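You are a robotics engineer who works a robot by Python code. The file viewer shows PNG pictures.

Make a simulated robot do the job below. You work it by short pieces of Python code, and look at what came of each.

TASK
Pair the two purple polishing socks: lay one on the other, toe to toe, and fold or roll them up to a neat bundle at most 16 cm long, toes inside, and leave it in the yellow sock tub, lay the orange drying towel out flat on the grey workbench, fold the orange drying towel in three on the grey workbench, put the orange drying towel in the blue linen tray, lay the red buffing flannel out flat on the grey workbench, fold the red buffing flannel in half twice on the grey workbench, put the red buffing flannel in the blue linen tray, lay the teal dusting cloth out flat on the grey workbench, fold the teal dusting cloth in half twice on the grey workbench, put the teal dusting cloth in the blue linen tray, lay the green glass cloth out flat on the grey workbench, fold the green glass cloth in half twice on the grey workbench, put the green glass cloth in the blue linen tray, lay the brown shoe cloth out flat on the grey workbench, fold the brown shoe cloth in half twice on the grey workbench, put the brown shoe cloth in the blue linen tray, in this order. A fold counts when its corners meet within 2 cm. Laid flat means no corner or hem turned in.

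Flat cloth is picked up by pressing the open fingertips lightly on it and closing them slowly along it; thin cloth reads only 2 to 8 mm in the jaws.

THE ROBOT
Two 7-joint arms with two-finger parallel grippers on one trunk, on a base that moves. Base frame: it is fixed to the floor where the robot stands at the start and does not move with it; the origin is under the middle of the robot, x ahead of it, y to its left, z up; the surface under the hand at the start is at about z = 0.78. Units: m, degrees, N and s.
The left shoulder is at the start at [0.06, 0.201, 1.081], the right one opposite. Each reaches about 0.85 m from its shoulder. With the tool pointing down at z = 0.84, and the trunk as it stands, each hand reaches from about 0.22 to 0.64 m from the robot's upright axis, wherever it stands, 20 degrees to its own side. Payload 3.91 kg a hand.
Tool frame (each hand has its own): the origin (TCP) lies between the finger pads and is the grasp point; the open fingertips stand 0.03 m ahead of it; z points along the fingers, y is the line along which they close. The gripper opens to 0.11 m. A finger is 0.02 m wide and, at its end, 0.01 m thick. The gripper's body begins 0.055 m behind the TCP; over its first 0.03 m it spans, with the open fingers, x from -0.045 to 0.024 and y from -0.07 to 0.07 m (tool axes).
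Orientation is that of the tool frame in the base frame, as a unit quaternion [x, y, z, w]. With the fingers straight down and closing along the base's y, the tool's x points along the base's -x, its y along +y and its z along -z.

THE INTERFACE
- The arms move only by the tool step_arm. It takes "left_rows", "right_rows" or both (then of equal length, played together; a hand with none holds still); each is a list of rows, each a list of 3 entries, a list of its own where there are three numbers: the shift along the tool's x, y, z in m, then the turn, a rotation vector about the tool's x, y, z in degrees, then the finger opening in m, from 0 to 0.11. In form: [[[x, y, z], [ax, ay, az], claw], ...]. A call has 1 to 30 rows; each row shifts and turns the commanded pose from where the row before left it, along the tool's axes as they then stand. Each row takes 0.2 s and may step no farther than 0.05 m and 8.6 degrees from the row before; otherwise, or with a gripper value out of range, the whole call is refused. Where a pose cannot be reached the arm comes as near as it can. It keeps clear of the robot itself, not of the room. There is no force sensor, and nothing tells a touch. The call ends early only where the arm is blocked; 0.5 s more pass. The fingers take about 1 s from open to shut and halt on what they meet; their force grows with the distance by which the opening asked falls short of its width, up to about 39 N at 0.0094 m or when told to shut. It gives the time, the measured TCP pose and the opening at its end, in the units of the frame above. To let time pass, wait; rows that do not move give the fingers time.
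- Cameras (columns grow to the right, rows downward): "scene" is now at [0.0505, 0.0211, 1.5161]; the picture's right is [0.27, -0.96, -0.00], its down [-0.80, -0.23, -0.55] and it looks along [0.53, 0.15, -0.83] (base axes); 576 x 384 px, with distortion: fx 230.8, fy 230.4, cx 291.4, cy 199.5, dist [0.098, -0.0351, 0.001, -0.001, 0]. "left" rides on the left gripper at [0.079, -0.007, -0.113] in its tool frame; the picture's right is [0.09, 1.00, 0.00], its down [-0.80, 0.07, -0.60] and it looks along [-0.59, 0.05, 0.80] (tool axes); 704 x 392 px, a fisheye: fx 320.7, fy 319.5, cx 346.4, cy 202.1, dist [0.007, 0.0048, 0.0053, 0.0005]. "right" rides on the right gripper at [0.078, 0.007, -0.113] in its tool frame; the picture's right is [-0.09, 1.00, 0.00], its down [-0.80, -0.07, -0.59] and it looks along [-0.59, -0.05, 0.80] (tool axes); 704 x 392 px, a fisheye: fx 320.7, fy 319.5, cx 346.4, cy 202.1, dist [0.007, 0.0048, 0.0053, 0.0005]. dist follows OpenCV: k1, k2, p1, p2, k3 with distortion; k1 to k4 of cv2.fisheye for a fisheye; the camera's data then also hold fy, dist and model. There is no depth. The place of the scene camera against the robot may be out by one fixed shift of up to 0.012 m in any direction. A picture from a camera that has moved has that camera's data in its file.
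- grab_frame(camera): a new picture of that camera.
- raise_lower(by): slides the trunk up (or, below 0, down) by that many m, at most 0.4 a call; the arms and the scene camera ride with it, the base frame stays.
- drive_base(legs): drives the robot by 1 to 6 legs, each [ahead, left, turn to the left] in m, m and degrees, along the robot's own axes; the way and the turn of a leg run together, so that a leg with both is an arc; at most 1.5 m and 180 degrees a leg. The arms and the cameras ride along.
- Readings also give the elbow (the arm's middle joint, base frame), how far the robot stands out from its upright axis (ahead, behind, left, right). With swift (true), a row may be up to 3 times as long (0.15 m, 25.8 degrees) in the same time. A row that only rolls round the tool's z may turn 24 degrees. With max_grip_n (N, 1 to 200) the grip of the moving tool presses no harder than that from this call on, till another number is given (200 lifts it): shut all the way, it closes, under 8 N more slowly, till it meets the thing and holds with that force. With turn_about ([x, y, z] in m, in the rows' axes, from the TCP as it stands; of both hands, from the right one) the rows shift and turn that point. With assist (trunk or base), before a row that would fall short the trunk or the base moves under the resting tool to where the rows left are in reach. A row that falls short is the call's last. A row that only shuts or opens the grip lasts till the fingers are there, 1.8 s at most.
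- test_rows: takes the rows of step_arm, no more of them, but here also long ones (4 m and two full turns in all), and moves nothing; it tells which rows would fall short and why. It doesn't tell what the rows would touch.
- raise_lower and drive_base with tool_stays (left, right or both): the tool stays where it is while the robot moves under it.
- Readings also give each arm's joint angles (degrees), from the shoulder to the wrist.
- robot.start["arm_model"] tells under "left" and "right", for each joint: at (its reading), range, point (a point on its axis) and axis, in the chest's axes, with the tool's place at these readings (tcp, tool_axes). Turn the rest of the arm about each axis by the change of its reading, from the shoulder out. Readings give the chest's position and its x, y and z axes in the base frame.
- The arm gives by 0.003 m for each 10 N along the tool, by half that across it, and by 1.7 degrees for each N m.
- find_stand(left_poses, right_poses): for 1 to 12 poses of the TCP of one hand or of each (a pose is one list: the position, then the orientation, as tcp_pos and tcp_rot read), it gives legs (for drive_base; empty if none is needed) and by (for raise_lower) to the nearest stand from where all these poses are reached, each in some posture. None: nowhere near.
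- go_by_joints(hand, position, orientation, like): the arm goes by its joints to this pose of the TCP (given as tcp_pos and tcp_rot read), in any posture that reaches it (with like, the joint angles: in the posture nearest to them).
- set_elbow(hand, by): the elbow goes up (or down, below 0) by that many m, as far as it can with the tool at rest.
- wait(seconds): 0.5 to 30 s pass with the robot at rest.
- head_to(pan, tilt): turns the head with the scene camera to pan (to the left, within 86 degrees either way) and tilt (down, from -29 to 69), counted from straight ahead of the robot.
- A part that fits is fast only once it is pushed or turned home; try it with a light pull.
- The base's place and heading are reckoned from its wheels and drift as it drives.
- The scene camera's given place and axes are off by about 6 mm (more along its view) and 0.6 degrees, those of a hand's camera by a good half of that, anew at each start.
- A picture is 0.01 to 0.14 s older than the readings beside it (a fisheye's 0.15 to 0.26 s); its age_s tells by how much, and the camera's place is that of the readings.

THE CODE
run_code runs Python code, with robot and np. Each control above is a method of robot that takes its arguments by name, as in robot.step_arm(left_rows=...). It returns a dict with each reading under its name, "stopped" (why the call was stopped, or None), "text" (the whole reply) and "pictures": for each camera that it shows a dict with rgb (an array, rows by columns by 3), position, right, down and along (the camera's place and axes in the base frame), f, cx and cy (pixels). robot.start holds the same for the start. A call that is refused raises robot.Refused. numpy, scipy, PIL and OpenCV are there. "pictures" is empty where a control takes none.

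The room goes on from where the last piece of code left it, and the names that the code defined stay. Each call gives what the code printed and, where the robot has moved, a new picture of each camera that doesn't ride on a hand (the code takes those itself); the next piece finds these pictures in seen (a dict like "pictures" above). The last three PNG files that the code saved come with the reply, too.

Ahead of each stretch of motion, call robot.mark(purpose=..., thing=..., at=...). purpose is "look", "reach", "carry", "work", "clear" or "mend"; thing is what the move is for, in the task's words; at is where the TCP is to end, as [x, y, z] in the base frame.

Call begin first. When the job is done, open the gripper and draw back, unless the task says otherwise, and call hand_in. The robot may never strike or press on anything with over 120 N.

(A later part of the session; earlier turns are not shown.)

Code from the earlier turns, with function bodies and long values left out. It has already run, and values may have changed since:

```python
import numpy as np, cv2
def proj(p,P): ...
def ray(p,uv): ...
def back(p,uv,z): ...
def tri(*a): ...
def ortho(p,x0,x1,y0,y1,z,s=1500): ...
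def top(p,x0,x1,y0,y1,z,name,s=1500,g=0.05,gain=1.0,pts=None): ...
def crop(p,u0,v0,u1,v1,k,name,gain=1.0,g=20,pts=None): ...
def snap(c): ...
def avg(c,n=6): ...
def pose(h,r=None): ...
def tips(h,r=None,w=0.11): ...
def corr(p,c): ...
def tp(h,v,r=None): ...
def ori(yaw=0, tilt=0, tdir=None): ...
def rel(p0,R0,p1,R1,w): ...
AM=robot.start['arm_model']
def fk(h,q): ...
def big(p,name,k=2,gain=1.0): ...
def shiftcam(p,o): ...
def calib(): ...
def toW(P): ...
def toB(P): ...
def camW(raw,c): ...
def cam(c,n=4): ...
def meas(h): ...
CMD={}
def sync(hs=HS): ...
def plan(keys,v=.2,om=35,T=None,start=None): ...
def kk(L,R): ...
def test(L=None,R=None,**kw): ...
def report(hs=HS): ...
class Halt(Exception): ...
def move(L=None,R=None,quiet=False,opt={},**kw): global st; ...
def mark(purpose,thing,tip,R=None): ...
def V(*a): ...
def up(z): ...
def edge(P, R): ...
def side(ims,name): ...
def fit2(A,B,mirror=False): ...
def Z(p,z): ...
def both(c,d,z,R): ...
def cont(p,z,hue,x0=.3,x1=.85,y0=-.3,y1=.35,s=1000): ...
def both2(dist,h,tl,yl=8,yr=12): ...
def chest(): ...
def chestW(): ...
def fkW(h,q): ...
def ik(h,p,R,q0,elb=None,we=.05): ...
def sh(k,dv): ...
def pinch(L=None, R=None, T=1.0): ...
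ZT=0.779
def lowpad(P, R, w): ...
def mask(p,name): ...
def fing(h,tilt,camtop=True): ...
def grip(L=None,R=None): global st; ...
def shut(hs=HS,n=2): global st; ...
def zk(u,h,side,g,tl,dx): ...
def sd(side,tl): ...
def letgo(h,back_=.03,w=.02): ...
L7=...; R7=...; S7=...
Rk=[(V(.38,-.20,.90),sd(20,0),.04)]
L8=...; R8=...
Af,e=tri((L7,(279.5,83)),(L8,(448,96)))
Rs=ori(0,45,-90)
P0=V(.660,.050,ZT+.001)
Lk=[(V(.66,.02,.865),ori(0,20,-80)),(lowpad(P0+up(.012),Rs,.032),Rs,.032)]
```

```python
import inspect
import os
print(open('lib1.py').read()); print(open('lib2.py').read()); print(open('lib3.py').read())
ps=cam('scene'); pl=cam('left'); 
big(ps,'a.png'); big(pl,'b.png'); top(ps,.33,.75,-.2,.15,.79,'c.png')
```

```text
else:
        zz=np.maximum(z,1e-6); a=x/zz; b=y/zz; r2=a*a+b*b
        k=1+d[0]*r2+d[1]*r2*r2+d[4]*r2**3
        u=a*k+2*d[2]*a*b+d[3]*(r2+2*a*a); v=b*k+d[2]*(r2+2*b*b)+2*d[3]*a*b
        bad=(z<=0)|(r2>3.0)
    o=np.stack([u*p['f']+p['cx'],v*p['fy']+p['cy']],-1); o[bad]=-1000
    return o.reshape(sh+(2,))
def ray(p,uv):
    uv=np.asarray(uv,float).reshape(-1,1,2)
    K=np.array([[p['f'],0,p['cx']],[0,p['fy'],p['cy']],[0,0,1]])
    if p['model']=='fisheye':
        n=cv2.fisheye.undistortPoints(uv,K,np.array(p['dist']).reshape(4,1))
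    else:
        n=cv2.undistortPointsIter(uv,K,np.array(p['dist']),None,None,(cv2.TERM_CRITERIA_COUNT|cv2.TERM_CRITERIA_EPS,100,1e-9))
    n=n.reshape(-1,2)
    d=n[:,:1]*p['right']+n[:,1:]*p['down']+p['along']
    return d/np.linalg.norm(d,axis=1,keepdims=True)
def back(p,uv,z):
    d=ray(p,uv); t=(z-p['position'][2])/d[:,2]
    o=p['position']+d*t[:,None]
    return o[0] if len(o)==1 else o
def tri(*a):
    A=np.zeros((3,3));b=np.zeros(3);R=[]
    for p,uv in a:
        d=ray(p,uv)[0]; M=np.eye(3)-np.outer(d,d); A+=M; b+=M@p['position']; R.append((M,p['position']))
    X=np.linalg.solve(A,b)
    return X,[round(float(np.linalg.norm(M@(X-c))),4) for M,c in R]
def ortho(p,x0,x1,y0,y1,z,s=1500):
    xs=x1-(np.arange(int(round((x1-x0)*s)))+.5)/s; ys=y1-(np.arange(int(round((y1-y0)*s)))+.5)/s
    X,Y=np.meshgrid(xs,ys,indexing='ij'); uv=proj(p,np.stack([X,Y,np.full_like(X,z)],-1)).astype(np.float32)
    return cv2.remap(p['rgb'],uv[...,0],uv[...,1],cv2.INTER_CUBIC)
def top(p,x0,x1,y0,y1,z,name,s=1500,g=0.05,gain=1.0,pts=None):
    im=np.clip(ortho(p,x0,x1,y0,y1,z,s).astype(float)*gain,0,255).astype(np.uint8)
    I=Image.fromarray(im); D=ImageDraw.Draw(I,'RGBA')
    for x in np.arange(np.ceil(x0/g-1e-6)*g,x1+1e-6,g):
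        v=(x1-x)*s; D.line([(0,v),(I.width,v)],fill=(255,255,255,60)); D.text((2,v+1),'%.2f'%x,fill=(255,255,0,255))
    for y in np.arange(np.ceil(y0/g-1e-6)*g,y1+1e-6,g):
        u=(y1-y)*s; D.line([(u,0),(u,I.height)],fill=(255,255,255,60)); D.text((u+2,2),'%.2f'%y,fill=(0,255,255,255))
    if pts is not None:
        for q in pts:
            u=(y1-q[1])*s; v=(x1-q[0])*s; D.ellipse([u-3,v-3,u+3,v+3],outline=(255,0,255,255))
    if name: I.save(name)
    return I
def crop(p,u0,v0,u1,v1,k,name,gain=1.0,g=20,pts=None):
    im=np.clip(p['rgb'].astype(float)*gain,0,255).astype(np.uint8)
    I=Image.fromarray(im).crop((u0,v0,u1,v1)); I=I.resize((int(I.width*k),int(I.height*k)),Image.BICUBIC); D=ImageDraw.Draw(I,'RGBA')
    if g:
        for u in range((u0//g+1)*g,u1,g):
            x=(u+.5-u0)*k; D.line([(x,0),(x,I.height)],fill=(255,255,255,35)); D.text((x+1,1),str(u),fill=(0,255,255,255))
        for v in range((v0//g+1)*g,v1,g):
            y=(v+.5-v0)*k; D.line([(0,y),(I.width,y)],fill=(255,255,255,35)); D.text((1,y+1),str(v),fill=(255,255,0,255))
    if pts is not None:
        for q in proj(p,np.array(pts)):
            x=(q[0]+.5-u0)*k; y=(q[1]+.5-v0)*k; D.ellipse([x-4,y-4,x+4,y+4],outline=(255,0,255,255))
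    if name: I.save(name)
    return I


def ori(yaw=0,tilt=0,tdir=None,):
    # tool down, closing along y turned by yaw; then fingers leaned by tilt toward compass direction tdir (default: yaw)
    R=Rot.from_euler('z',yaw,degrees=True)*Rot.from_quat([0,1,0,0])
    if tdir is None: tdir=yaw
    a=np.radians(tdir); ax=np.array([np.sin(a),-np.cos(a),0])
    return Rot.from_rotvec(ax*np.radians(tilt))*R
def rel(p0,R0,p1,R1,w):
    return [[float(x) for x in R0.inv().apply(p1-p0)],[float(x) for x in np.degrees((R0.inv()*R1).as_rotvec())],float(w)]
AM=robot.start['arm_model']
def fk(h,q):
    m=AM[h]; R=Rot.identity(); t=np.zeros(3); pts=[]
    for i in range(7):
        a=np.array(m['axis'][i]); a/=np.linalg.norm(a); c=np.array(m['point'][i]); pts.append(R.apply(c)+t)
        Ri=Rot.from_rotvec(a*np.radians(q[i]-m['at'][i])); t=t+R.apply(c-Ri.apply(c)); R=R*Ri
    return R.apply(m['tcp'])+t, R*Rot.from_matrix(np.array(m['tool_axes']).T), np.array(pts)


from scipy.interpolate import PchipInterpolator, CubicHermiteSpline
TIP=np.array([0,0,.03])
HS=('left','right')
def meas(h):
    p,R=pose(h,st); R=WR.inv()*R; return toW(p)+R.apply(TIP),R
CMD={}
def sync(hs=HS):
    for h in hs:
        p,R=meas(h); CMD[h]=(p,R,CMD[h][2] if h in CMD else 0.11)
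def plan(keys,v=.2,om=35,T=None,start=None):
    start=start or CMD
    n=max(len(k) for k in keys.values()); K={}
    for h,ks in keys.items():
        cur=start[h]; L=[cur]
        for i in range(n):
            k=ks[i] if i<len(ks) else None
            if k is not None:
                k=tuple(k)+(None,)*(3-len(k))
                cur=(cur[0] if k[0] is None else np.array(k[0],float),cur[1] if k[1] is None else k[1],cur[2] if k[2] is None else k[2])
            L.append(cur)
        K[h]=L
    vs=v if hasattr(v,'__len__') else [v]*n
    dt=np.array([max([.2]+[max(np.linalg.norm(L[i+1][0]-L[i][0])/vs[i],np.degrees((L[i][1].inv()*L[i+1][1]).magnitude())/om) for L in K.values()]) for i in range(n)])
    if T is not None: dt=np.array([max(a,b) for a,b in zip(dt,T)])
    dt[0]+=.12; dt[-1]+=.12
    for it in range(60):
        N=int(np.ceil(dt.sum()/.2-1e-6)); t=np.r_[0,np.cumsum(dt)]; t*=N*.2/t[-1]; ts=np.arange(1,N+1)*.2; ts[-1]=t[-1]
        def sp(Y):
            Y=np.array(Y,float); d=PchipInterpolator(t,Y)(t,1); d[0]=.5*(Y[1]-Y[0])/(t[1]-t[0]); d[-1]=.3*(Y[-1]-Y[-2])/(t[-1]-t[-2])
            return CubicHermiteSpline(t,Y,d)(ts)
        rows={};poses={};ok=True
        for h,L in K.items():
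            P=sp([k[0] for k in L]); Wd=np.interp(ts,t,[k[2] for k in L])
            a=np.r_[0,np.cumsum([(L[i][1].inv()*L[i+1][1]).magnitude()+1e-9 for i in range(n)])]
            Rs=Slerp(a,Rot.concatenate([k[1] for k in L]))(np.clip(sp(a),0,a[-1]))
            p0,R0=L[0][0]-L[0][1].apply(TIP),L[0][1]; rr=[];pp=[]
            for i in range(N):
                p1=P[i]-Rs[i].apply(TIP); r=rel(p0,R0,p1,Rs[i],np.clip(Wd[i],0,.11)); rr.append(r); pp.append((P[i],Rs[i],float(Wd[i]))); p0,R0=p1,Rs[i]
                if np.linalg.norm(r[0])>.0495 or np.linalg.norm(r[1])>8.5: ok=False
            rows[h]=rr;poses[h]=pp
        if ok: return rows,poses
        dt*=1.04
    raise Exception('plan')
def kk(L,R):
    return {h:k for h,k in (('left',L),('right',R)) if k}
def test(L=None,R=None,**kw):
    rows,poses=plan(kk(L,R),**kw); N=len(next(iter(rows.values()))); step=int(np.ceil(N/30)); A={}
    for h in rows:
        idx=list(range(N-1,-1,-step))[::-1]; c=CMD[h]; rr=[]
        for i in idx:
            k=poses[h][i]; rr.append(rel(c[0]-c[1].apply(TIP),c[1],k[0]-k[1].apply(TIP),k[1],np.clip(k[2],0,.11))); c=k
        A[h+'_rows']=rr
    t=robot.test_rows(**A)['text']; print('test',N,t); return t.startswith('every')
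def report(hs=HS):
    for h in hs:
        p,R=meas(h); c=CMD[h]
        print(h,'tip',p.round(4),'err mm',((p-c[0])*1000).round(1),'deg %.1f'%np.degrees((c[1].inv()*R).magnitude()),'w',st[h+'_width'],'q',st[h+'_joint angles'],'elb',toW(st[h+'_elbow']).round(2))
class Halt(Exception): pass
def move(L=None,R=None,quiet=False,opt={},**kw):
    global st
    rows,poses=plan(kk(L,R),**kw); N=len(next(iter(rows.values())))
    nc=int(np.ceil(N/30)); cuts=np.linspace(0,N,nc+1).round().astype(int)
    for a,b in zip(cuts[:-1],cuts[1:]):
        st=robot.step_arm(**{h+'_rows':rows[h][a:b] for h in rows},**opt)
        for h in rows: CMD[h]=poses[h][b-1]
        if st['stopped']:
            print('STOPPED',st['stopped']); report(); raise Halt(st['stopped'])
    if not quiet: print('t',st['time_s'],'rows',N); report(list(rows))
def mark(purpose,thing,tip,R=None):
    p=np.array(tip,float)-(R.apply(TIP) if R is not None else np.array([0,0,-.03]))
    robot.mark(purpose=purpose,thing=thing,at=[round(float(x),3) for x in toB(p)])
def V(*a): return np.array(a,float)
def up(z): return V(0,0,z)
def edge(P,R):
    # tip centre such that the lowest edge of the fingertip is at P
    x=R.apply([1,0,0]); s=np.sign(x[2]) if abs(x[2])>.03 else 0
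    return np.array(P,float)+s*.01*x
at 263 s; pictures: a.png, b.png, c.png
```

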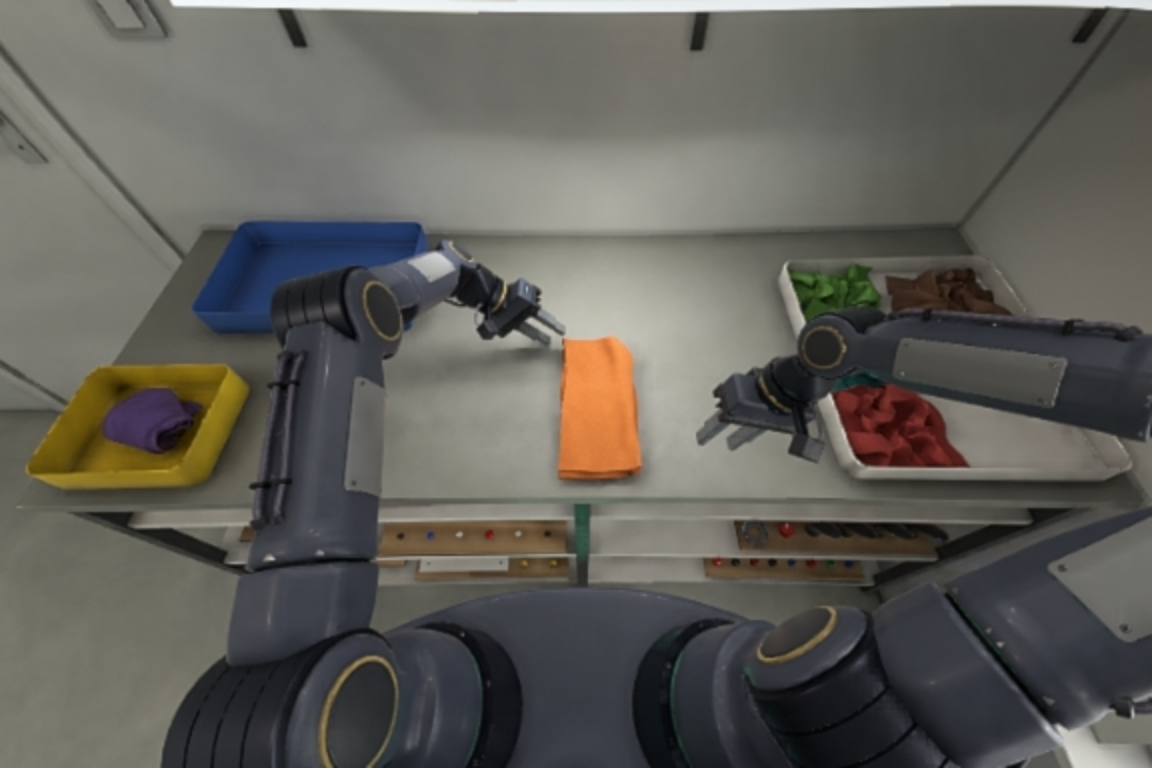

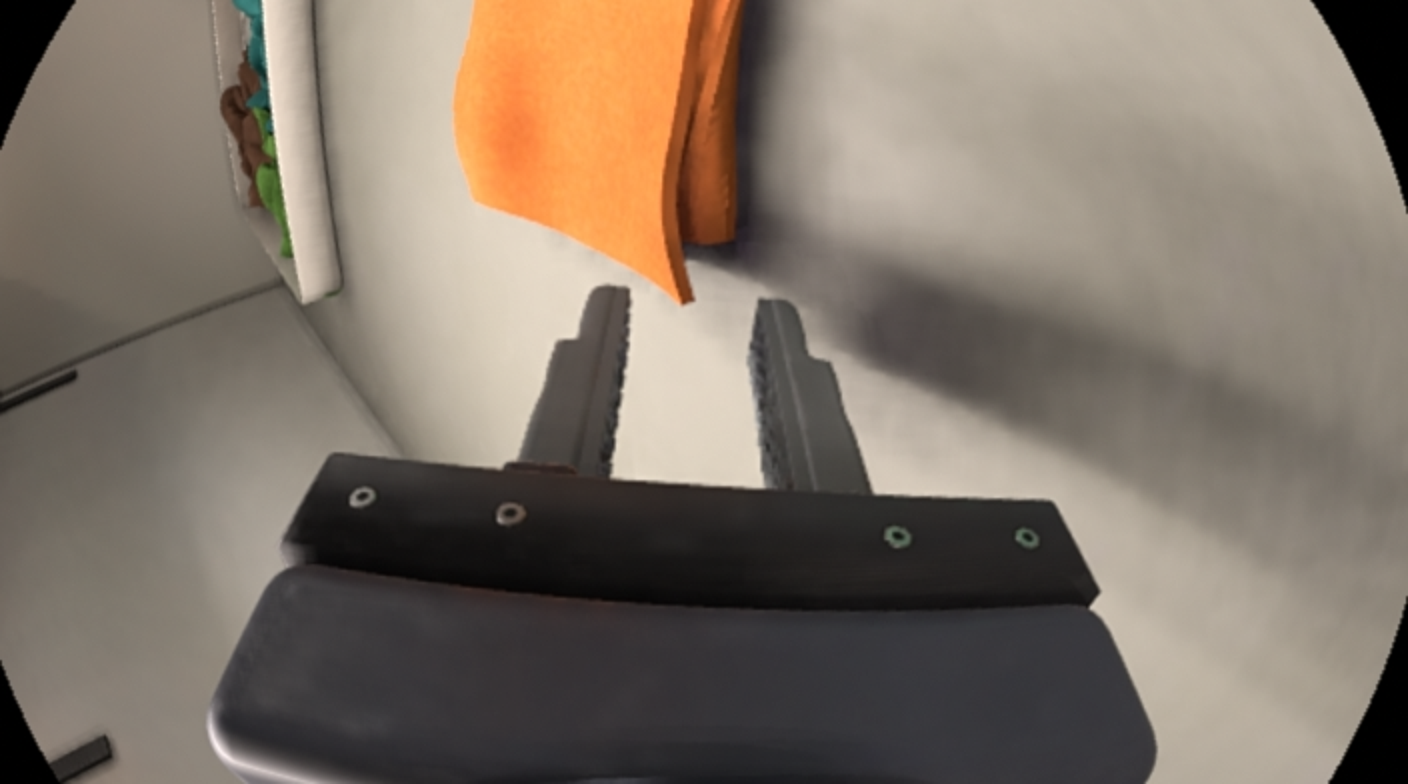

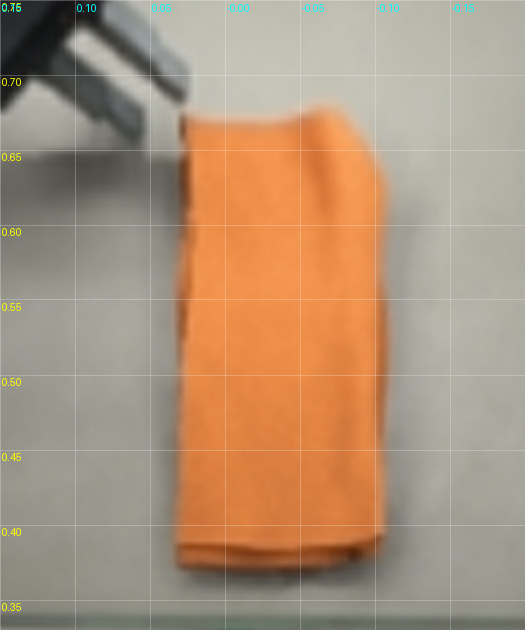

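```python
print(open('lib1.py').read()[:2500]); 
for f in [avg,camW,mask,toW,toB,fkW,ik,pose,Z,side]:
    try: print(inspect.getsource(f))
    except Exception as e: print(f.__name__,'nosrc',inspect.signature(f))
print(CMD, ZT); report()
```

```text
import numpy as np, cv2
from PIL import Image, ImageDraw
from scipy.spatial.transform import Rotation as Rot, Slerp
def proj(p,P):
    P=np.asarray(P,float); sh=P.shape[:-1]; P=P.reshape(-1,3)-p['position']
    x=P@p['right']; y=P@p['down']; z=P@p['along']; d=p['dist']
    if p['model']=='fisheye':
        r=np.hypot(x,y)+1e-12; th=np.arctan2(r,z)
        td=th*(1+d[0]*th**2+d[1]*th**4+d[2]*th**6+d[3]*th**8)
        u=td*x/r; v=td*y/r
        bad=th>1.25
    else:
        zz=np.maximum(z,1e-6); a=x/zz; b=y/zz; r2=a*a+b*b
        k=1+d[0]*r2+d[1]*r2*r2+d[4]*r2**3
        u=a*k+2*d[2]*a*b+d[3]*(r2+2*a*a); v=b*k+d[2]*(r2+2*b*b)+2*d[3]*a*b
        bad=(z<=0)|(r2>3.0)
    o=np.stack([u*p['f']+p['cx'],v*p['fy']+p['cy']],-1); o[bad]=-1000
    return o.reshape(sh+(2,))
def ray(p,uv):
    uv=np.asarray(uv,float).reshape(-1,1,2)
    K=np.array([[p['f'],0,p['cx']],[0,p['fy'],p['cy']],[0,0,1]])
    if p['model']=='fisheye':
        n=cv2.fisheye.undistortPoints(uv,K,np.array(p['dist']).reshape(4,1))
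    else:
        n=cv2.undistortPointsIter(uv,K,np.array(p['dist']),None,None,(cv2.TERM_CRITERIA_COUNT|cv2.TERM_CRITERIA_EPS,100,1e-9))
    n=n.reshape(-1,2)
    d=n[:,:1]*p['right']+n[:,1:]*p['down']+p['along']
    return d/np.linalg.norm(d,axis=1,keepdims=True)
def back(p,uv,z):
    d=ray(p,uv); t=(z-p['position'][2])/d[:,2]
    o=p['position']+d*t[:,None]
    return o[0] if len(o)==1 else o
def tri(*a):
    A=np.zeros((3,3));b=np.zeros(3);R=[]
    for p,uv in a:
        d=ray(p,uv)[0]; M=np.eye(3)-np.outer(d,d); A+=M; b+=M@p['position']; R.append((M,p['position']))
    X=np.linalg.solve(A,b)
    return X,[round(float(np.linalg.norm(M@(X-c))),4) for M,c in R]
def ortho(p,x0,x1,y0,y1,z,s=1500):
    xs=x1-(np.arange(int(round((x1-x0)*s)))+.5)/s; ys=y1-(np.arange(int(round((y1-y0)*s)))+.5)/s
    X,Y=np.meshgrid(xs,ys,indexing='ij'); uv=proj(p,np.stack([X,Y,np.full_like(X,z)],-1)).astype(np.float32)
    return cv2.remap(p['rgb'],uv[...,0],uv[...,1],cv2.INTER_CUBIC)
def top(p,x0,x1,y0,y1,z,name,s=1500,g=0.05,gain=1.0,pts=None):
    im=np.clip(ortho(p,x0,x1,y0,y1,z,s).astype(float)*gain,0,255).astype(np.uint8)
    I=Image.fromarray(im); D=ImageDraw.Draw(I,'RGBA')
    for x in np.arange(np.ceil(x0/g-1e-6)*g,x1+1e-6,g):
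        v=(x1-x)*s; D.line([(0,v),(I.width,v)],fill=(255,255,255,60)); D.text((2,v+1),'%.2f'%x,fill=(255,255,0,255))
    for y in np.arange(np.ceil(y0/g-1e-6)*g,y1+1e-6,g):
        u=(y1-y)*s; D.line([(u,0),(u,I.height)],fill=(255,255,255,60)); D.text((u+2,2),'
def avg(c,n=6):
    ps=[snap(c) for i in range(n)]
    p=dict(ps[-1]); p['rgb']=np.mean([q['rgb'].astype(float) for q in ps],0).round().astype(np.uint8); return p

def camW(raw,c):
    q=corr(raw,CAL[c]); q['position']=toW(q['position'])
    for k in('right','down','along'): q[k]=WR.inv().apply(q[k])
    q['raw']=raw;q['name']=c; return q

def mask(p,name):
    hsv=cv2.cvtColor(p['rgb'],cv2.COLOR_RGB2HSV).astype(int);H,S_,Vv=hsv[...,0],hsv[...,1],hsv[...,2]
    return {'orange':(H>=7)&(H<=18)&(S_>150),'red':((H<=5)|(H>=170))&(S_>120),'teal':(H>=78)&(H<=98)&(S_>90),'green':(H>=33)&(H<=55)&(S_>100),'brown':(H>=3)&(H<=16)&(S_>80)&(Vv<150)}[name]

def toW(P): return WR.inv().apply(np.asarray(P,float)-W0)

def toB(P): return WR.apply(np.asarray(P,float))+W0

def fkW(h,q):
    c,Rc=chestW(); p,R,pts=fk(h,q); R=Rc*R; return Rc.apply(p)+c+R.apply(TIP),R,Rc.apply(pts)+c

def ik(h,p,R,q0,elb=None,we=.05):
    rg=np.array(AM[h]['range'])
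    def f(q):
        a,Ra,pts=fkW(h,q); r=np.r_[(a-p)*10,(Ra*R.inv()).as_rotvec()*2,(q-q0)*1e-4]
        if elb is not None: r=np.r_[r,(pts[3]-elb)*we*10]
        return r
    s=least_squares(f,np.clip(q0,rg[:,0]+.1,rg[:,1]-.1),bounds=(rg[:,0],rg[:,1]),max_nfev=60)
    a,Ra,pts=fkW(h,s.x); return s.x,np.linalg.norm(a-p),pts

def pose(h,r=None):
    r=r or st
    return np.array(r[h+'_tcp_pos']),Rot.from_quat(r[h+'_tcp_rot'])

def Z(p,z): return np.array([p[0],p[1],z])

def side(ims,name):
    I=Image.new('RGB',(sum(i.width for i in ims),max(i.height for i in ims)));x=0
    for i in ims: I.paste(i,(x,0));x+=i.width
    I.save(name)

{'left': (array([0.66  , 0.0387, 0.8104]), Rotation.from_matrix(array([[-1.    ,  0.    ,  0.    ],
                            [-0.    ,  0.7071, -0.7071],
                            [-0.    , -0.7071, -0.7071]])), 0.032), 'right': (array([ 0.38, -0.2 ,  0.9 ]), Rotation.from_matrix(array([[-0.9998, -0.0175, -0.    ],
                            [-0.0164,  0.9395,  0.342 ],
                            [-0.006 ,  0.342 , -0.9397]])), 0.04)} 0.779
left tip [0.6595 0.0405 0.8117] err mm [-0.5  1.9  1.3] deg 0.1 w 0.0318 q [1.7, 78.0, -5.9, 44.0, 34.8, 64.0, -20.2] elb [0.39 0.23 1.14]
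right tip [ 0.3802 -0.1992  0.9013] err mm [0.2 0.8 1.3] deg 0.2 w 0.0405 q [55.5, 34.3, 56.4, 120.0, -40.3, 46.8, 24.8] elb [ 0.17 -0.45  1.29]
at 263 s; pictures: none, as the robot has not moved
```

```python
Rs=ori(0,45,-90)
g=lowpad(V(.660,.018,ZT+.001),Rs,.032); print(g)
mark('mend','orange drying towel',g,Rs)
K=[(V(.660,.026,.801),Rs,.032),(g,Rs,.032)]
if test(K):
    move(K,v=.08)
    shut(['left'])
pl=cam('left');ps=cam('scene'); big(pl,'a.png'); top(ps,.33,.75,-.2,.15,.80,'b.png')
```

```text
[0.66   0.0067 0.7984]
test 4 every row is in reach
t 265.5 rows 4
left tip [0.6592 0.0072 0.8004] err mm [-0.8  0.6  2. ] deg 0.1 w 0.0318 q [-0.6, 80.6, -5.3, 42.8, 35.0, 61.6, -18.6] elb [0.39 0.22 1.13]
t 266.6
left tip [0.6592 0.0071 0.8005] err mm [-0.8  0.4  2.1] deg 0.2 w 0.0025 q [-0.7, 80.7, -5.4, 42.5, 34.9, 61.8, -18.4] elb [0.4  0.22 1.14]
at 267 s; pictures: scene, a.png, b.png
```

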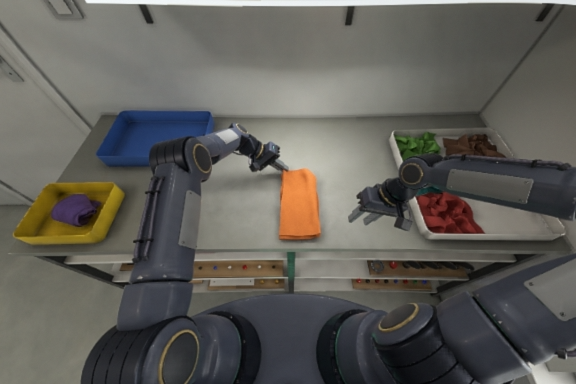

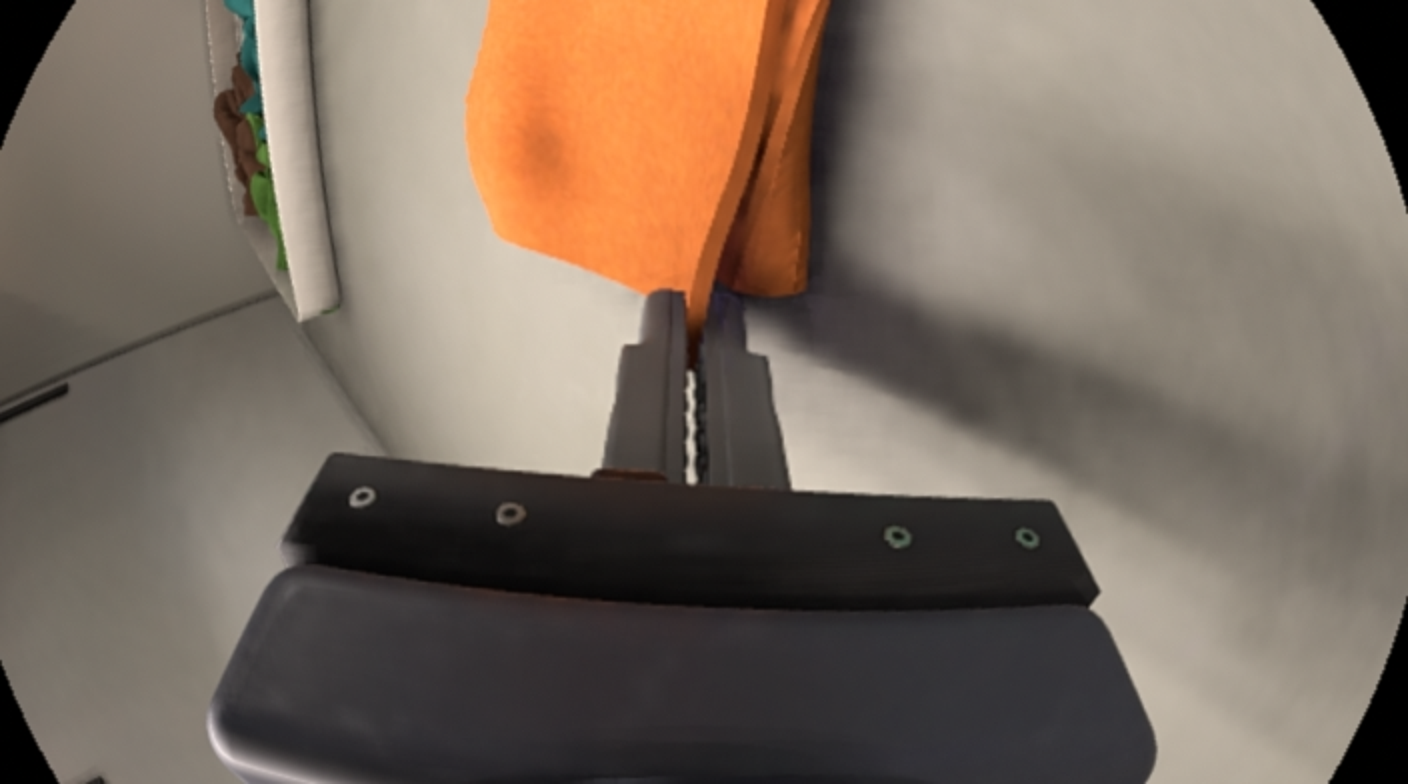

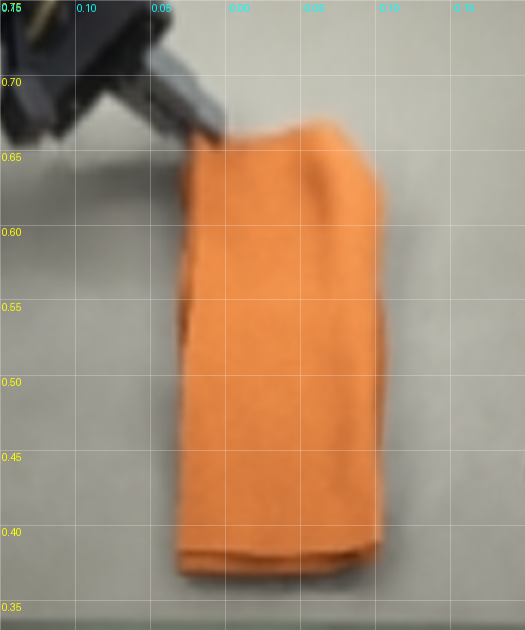

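```python
c=CMD['left'][0]; R2=ori(3,52,-87)
e=c+V(-.018,.010,.008)
mark('mend','orange drying towel',e,R2)
K=[(c+V(-.002,.007,.016),ori(1,50,-89)),(c+V(-.016,.010,.014),R2),(e,R2)]
if test(K): move(K,v=.05)
pl=cam('left');ps=cam('scene'); big(pl,'a.png'); top(ps,.33,.75,-.2,.15,.80,'b.png'); pr=cam('right'); big(pr,'c.png')
```

```text
test 5 every row is in reach
t 268.1 rows 6
left tip [0.643  0.0169 0.8073] err mm [1.  0.2 0.9] deg 0.3 w 0.0025 q [4.3, 76.4, -0.3, 53.1, 39.3, 57.5, -25.8] elb [0.39 0.25 1.15]
at 268 s; pictures: scene, a.png, b.png, c.png
```

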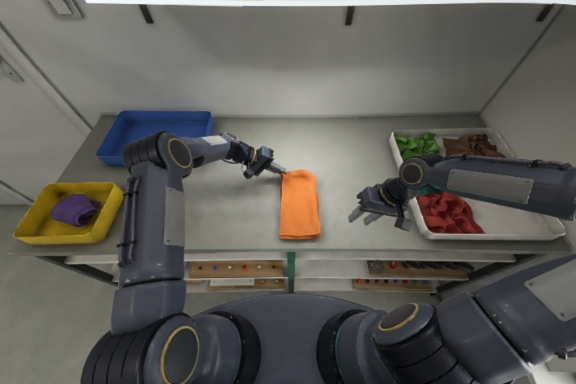

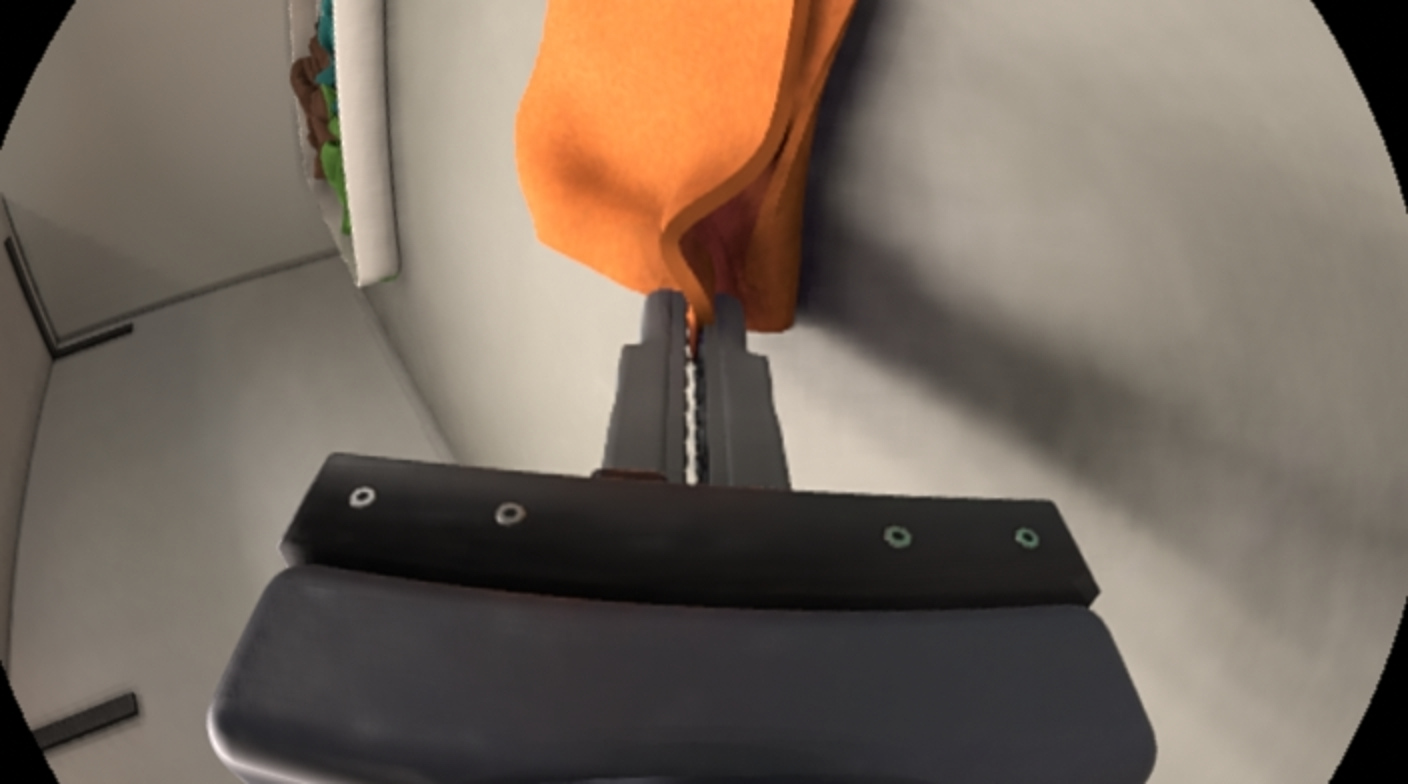

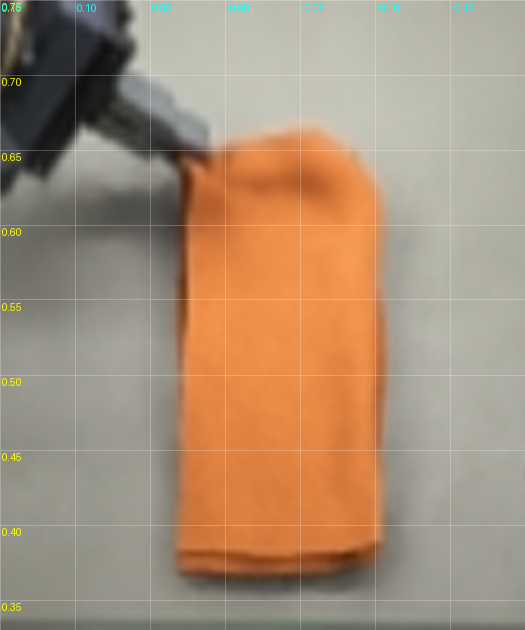

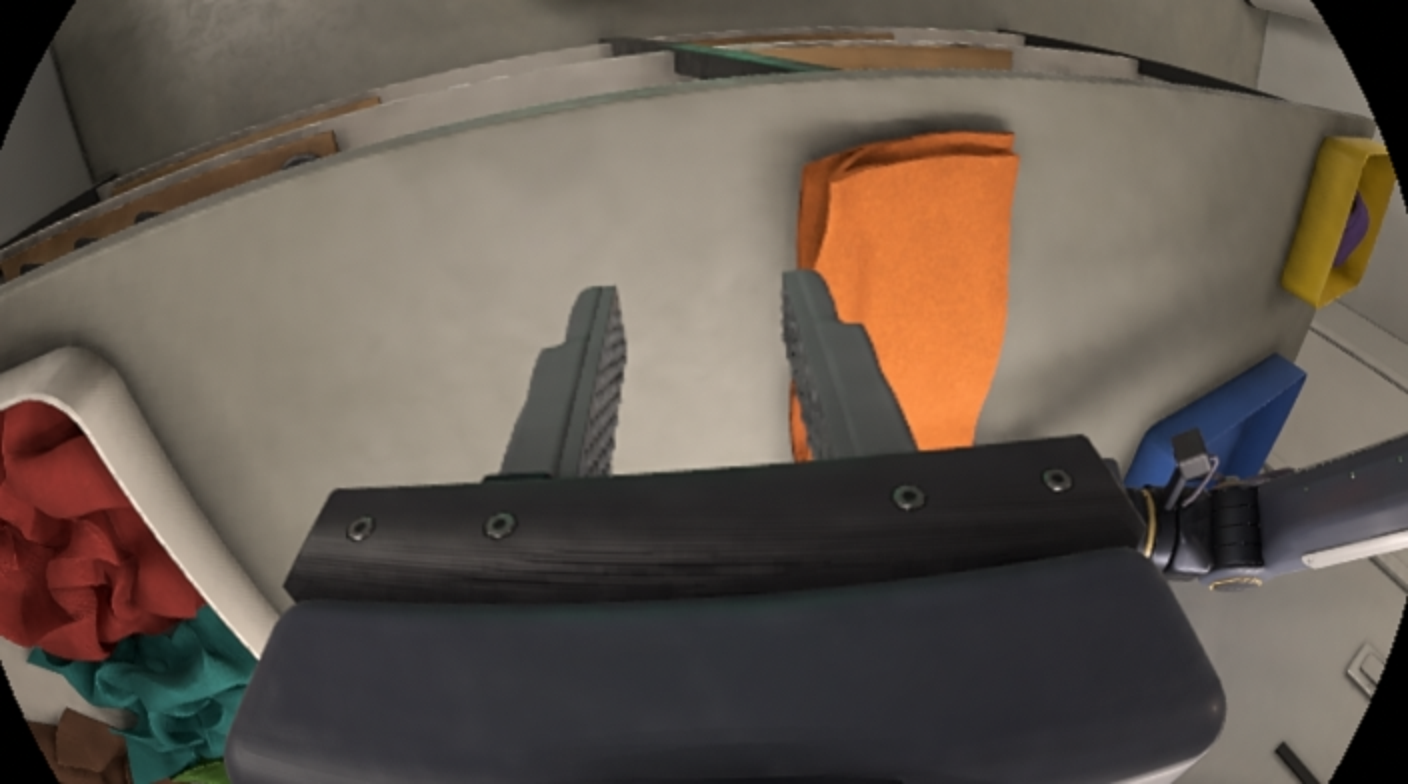

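```python
K=letgo('left',back_=.036,w=.018)
K[1]=(K[1][0]-up(.006),None,.022)
K.append((V(.655,.075,.835),ori(0,40,-90),.04))
mark('clear','orange drying towel',K[-1][0],K[-1][1])
if test(K): move(K,v=.07,T=[.4,.4,.4])
pl=cam('left');ps=cam('scene'); big(pl,'a.png'); top(ps,.33,.75,-.2,.15,.80,'b.png')
```

```text
test 5 every row is in reach
t 271.1 rows 9
left tip [0.6553 0.0753 0.8363] err mm [0.3 0.3 1.3] deg 0.2 w 0.0396 q [1.4, 72.2, -7.9, 47.9, 30.7, 65.0, -18.5] elb [0.39 0.24 1.17]
at 271 s; pictures: scene, a.png, b.png
```

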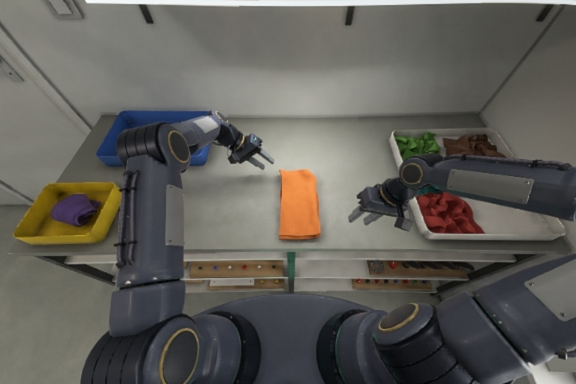

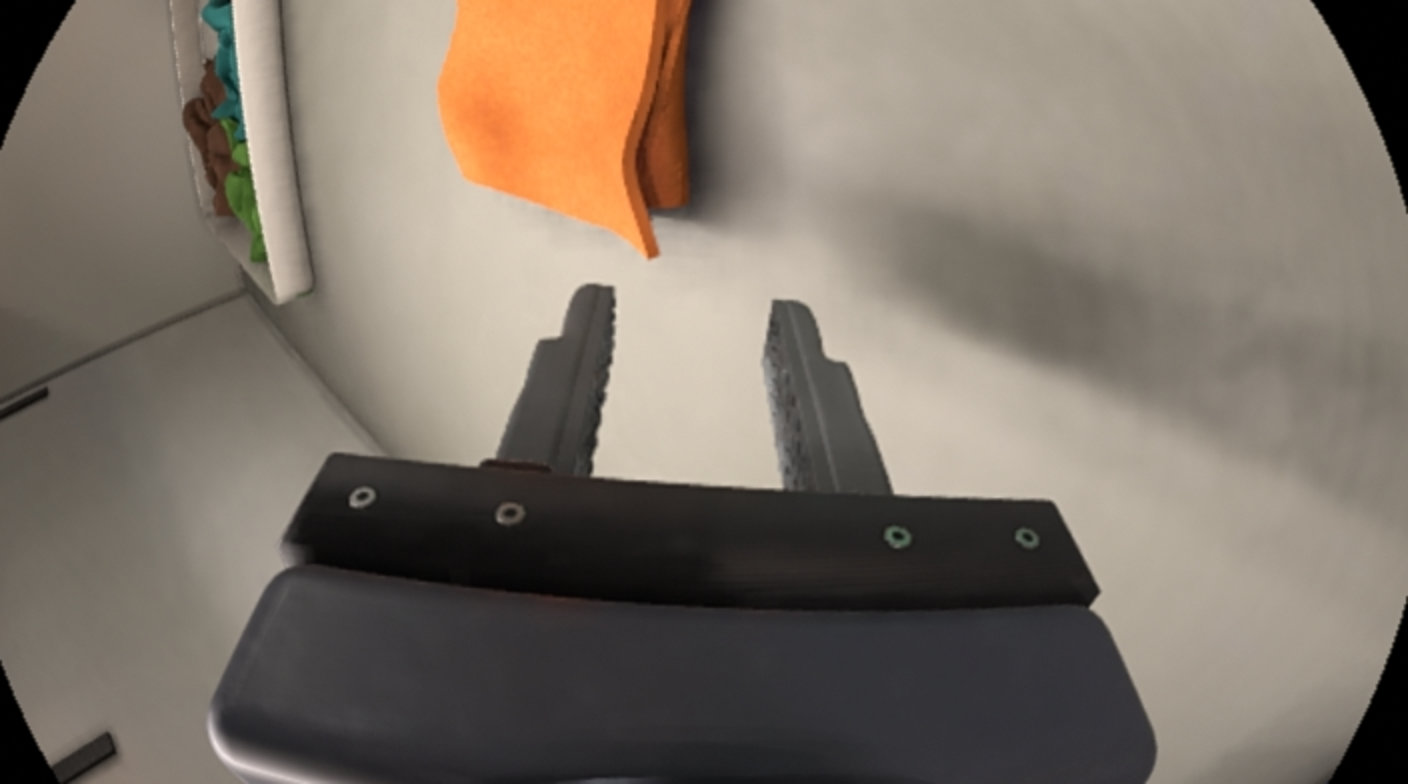

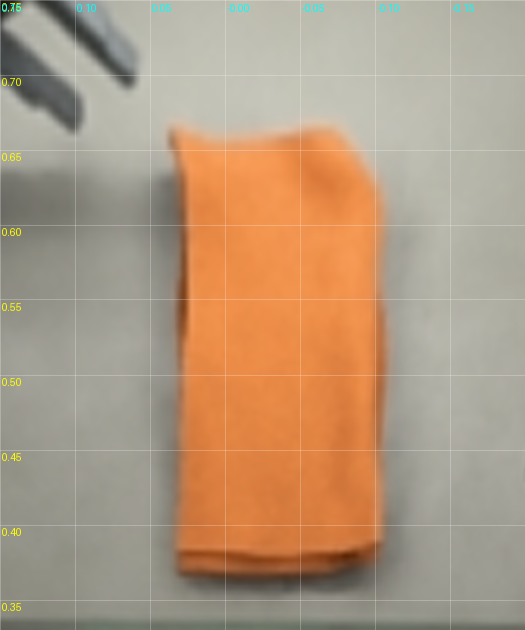

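```python
ps=cam('scene',8); pl=cam('left',6)
crop(pl,200,0,380,150,6,'a.png',g=10)
crop(ps,270,160,330,250,10,'b.png',g=10)
```

```text
at 271 s; pictures: a.png, b.png
```

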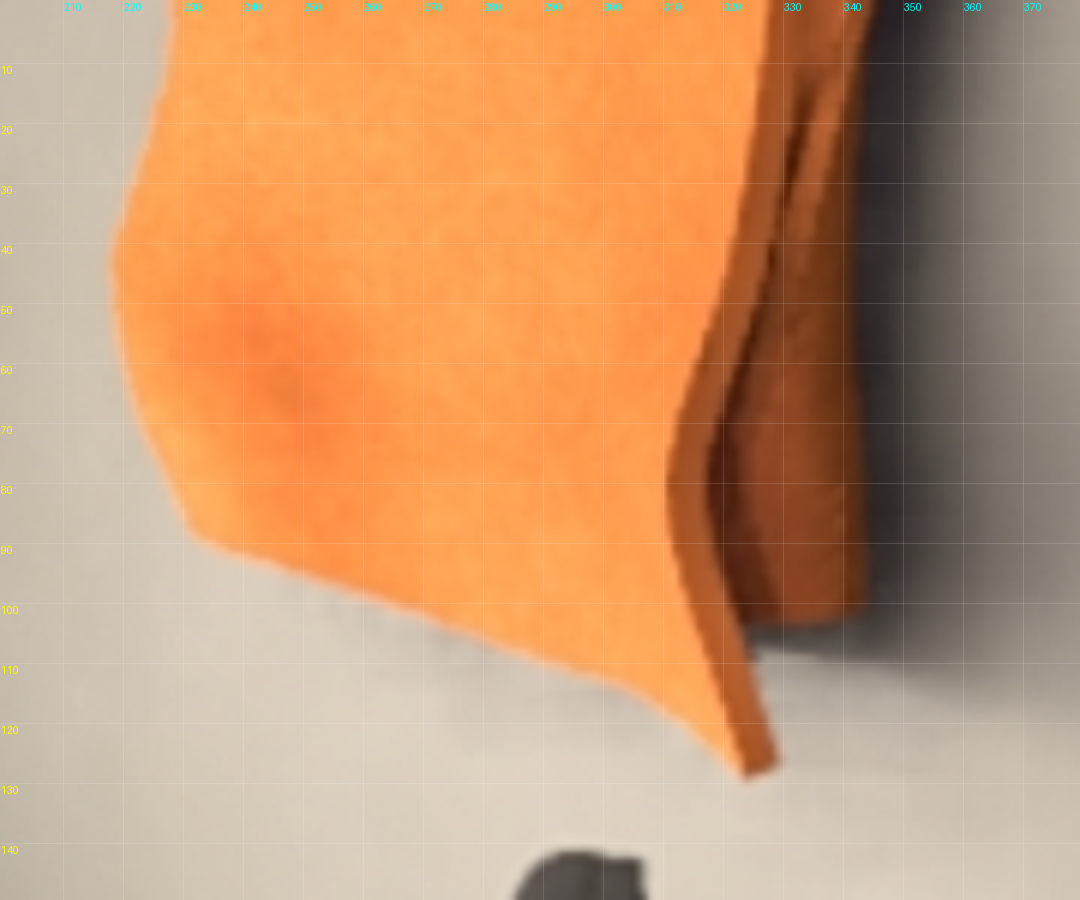

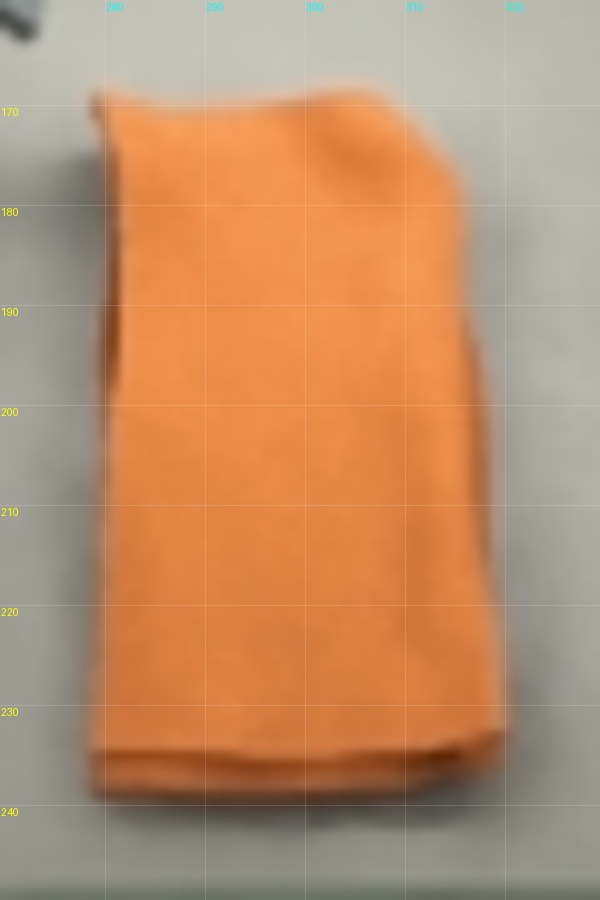

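```python
print(tri((pl,(323.5,129)),(ps,(278.8,168.5))))
for z in (.779,.783,.787): print(z,back(pl,(343.5,100.5),z), back(pl,(335,103),z))
print(tri((pl,(231,88)),(ps,(305,168.3))))
print(tri((pl,(218,44)),(ps,(314.5,176))))
for z in (.795,.80,.805): print(back(ps,(278.5,234.3),z),back(ps,(278.5,239),z-.012))
```

```text
(array([0.6554, 0.0359, 0.8129]), [0.0004, 0.0004])
0.779 [0.6467 0.0227 0.779 ] [0.6508 0.0149 0.779 ]
0.783 [0.645  0.0259 0.783 ] [0.649  0.0182 0.783 ]
0.787 [0.6433 0.0291 0.787 ] [0.6473 0.0216 0.787 ]
(array([ 0.649 , -0.0648,  0.8191]), [0.0004, 0.0004])
(array([ 0.6166, -0.0996,  0.8108]), [0.0012, 0.0012])
[0.3861 0.0328 0.795 ] [0.3747 0.0331 0.783 ]
[0.3839 0.0325 0.8   ] [0.3726 0.0328 0.788 ]
[0.3816 0.0322 0.805 ] [0.3704 0.0325 0.793 ]
at 271 s; pictures: none, as the robot has not moved
```

```python
pr=cam('right',1); pl=cam('left',1)
CAMT={}
for h,p in(('left',pl),('right',pr)):
    t,R=meas(h); CAMT[h]={k:(R.inv().apply(p[k]-t) if k=='position' else R.inv().apply(p[k])) for k in('position','right','down','along')}; CAMT[h]['p']=p
def vcam(h,t,R):
    c=CAMT[h]; p=dict(c['p'])
    for k in('right','down','along'): p[k]=R.apply(c[k])
    p['position']=t+R.apply(c['position']); return p
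P=np.array([[.66,-.088,.783],[.649,-.065,.819],[.644,.028,.787],[.655,.036,.813],[.617,-.1,.81]])
for yaw,tl,t in((115,12,V(.715,-.07,.83)),(100,12,V(.72,-.04,.83)),(130,8,V(.70,-.05,.84)),(100,15,V(.735,-.0,.84))):
    R=ori(yaw,tl,0); p=vcam('right',t,R); print(yaw,p['position'].round(3),proj(p,P).round(0).tolist())
    test(None,[(V(.55,-.17,.89),ori(yaw/2,10,0),.03),(t,R,.01)])
print(AM['right']['range'],AM['left']['range'])
```

```text
115 [ 0.715 -0.14   0.978] [[456.0, 136.0], [460.0, 200.0], [401.0, 269.0], [381.0, 293.0], [532.0, 167.0]]
test 19 every row is in reach
100 [ 0.701 -0.116  0.974] [[477.0, 66.0], [499.0, 127.0], [456.0, 228.0], [440.0, 258.0], [567.0, 75.0]]
test 17 every row is in reach
130 [ 0.727 -0.11   0.99 ] [[443.0, 114.0], [441.0, 171.0], [359.0, 238.0], [339.0, 258.0], [511.0, 155.0]]
test 21 every row is in reach
100 [ 0.708 -0.076  0.982] [[518.0, 8.0], [545.0, 59.0], [495.0, 184.0], [480.0, 212.0], [608.0, 13.0]]
test 17 every row is in reach
[[-129.0, 129.0], [-84.0, 118.0], [-147.0, 147.0], [2.0, 152.0], [-164.0, 164.0], [-115.0, 115.0], [-172.0, 172.0]] [[-129.0, 129.0], [-84.0, 118.0], [-147.0, 147.0], [2.0, 152.0], [-164.0, 164.0], [-115.0, 115.0], [-172.0, 172.0]]
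at 271 s; pictures: scene
```

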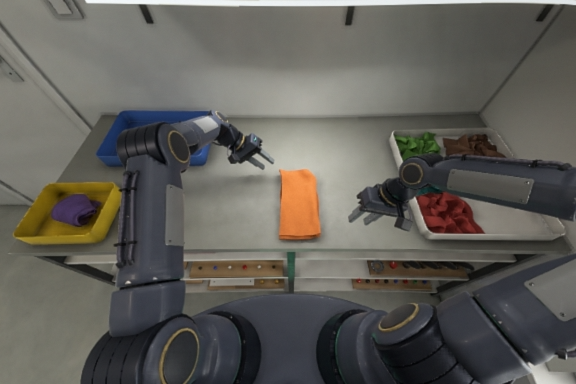

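```python
R=ori(112,13,0); t=V(.727,-.022,.832)
print(proj(vcam('right',t,R),P).round(0).tolist())
K=[(V(.56,-.15,.885),ori(56,10,0),.03),(t,R,.02)]
mark('look','orange drying towel',t,R)
if test(None,K,om=40): move(None,K,om=40)
pr=cam('right',6); ps=cam('scene'); big(pr,'a.png')
```

```text
[[507.0, 71.0], [523.0, 131.0], [451.0, 229.0], [433.0, 254.0], [591.0, 97.0]]
test 17 every row is in reach
t 276.0 rows 17
right tip [ 0.7279 -0.0222  0.8318] err mm [ 0.9 -0.2 -0.2] deg 0.1 w 0.0205 q [-6.2, 88.8, 46.4, 25.0, -73.7, 71.8, -82.3] elb [ 0.4  -0.17  1.1 ]
at 276 s; pictures: scene, a.png
```

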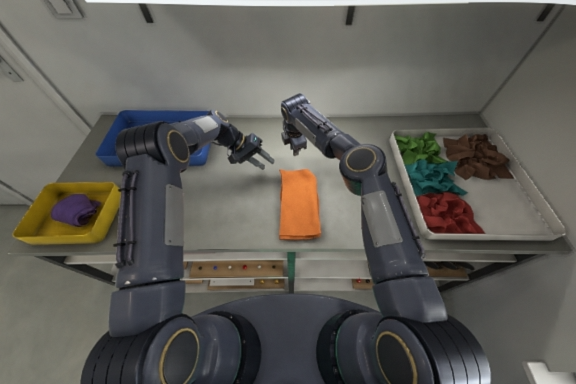

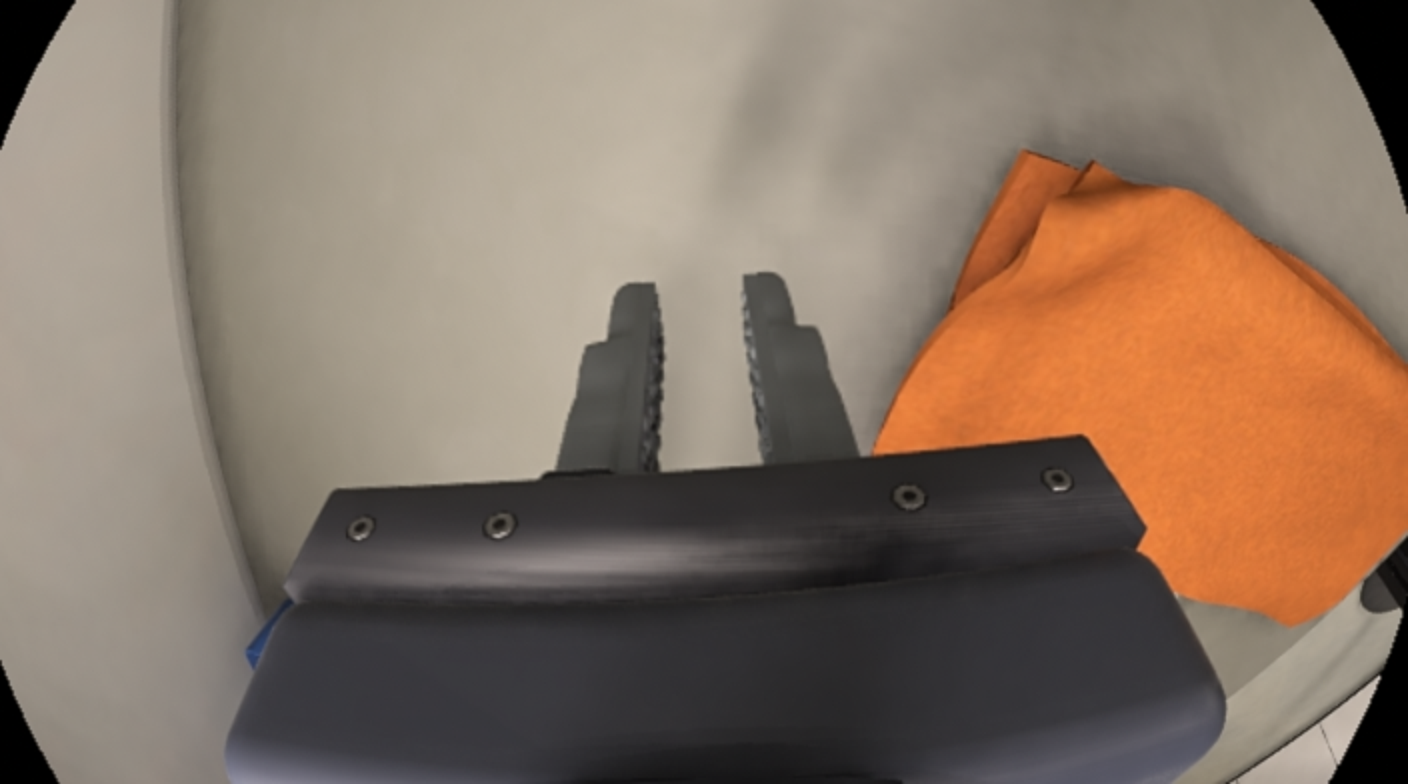

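```python
crop(pr,430,50,650,240,5,'a.png',g=10,gain=1.15)
top(pr,.55,.70,-.14,.04,.785,'b.png',s=4500,g=.02,gain=1.15)
print(back(pr,(512,75),.784))
for z in(.79,.795,.80): print(z,back(pr,(547,80.5),z))
print(tri((pr,(522,103)),(ps,(305,168.3))), tri((pr,(598,96)),(ps,(314.5,176))))
```

```text
[ 0.6555 -0.0873  0.784 ]
0.79 [ 0.6361 -0.0948  0.79  ]
0.795 [ 0.6383 -0.0948  0.795 ]
0.8 [ 0.6405 -0.0947  0.8   ]
(array([ 0.6538, -0.071 ,  0.8125]), [0.0064, 0.0064]) (array([ 0.6152, -0.1005,  0.8143]), [0.0018, 0.0018])
at 276 s; pictures: a.png, b.png
```

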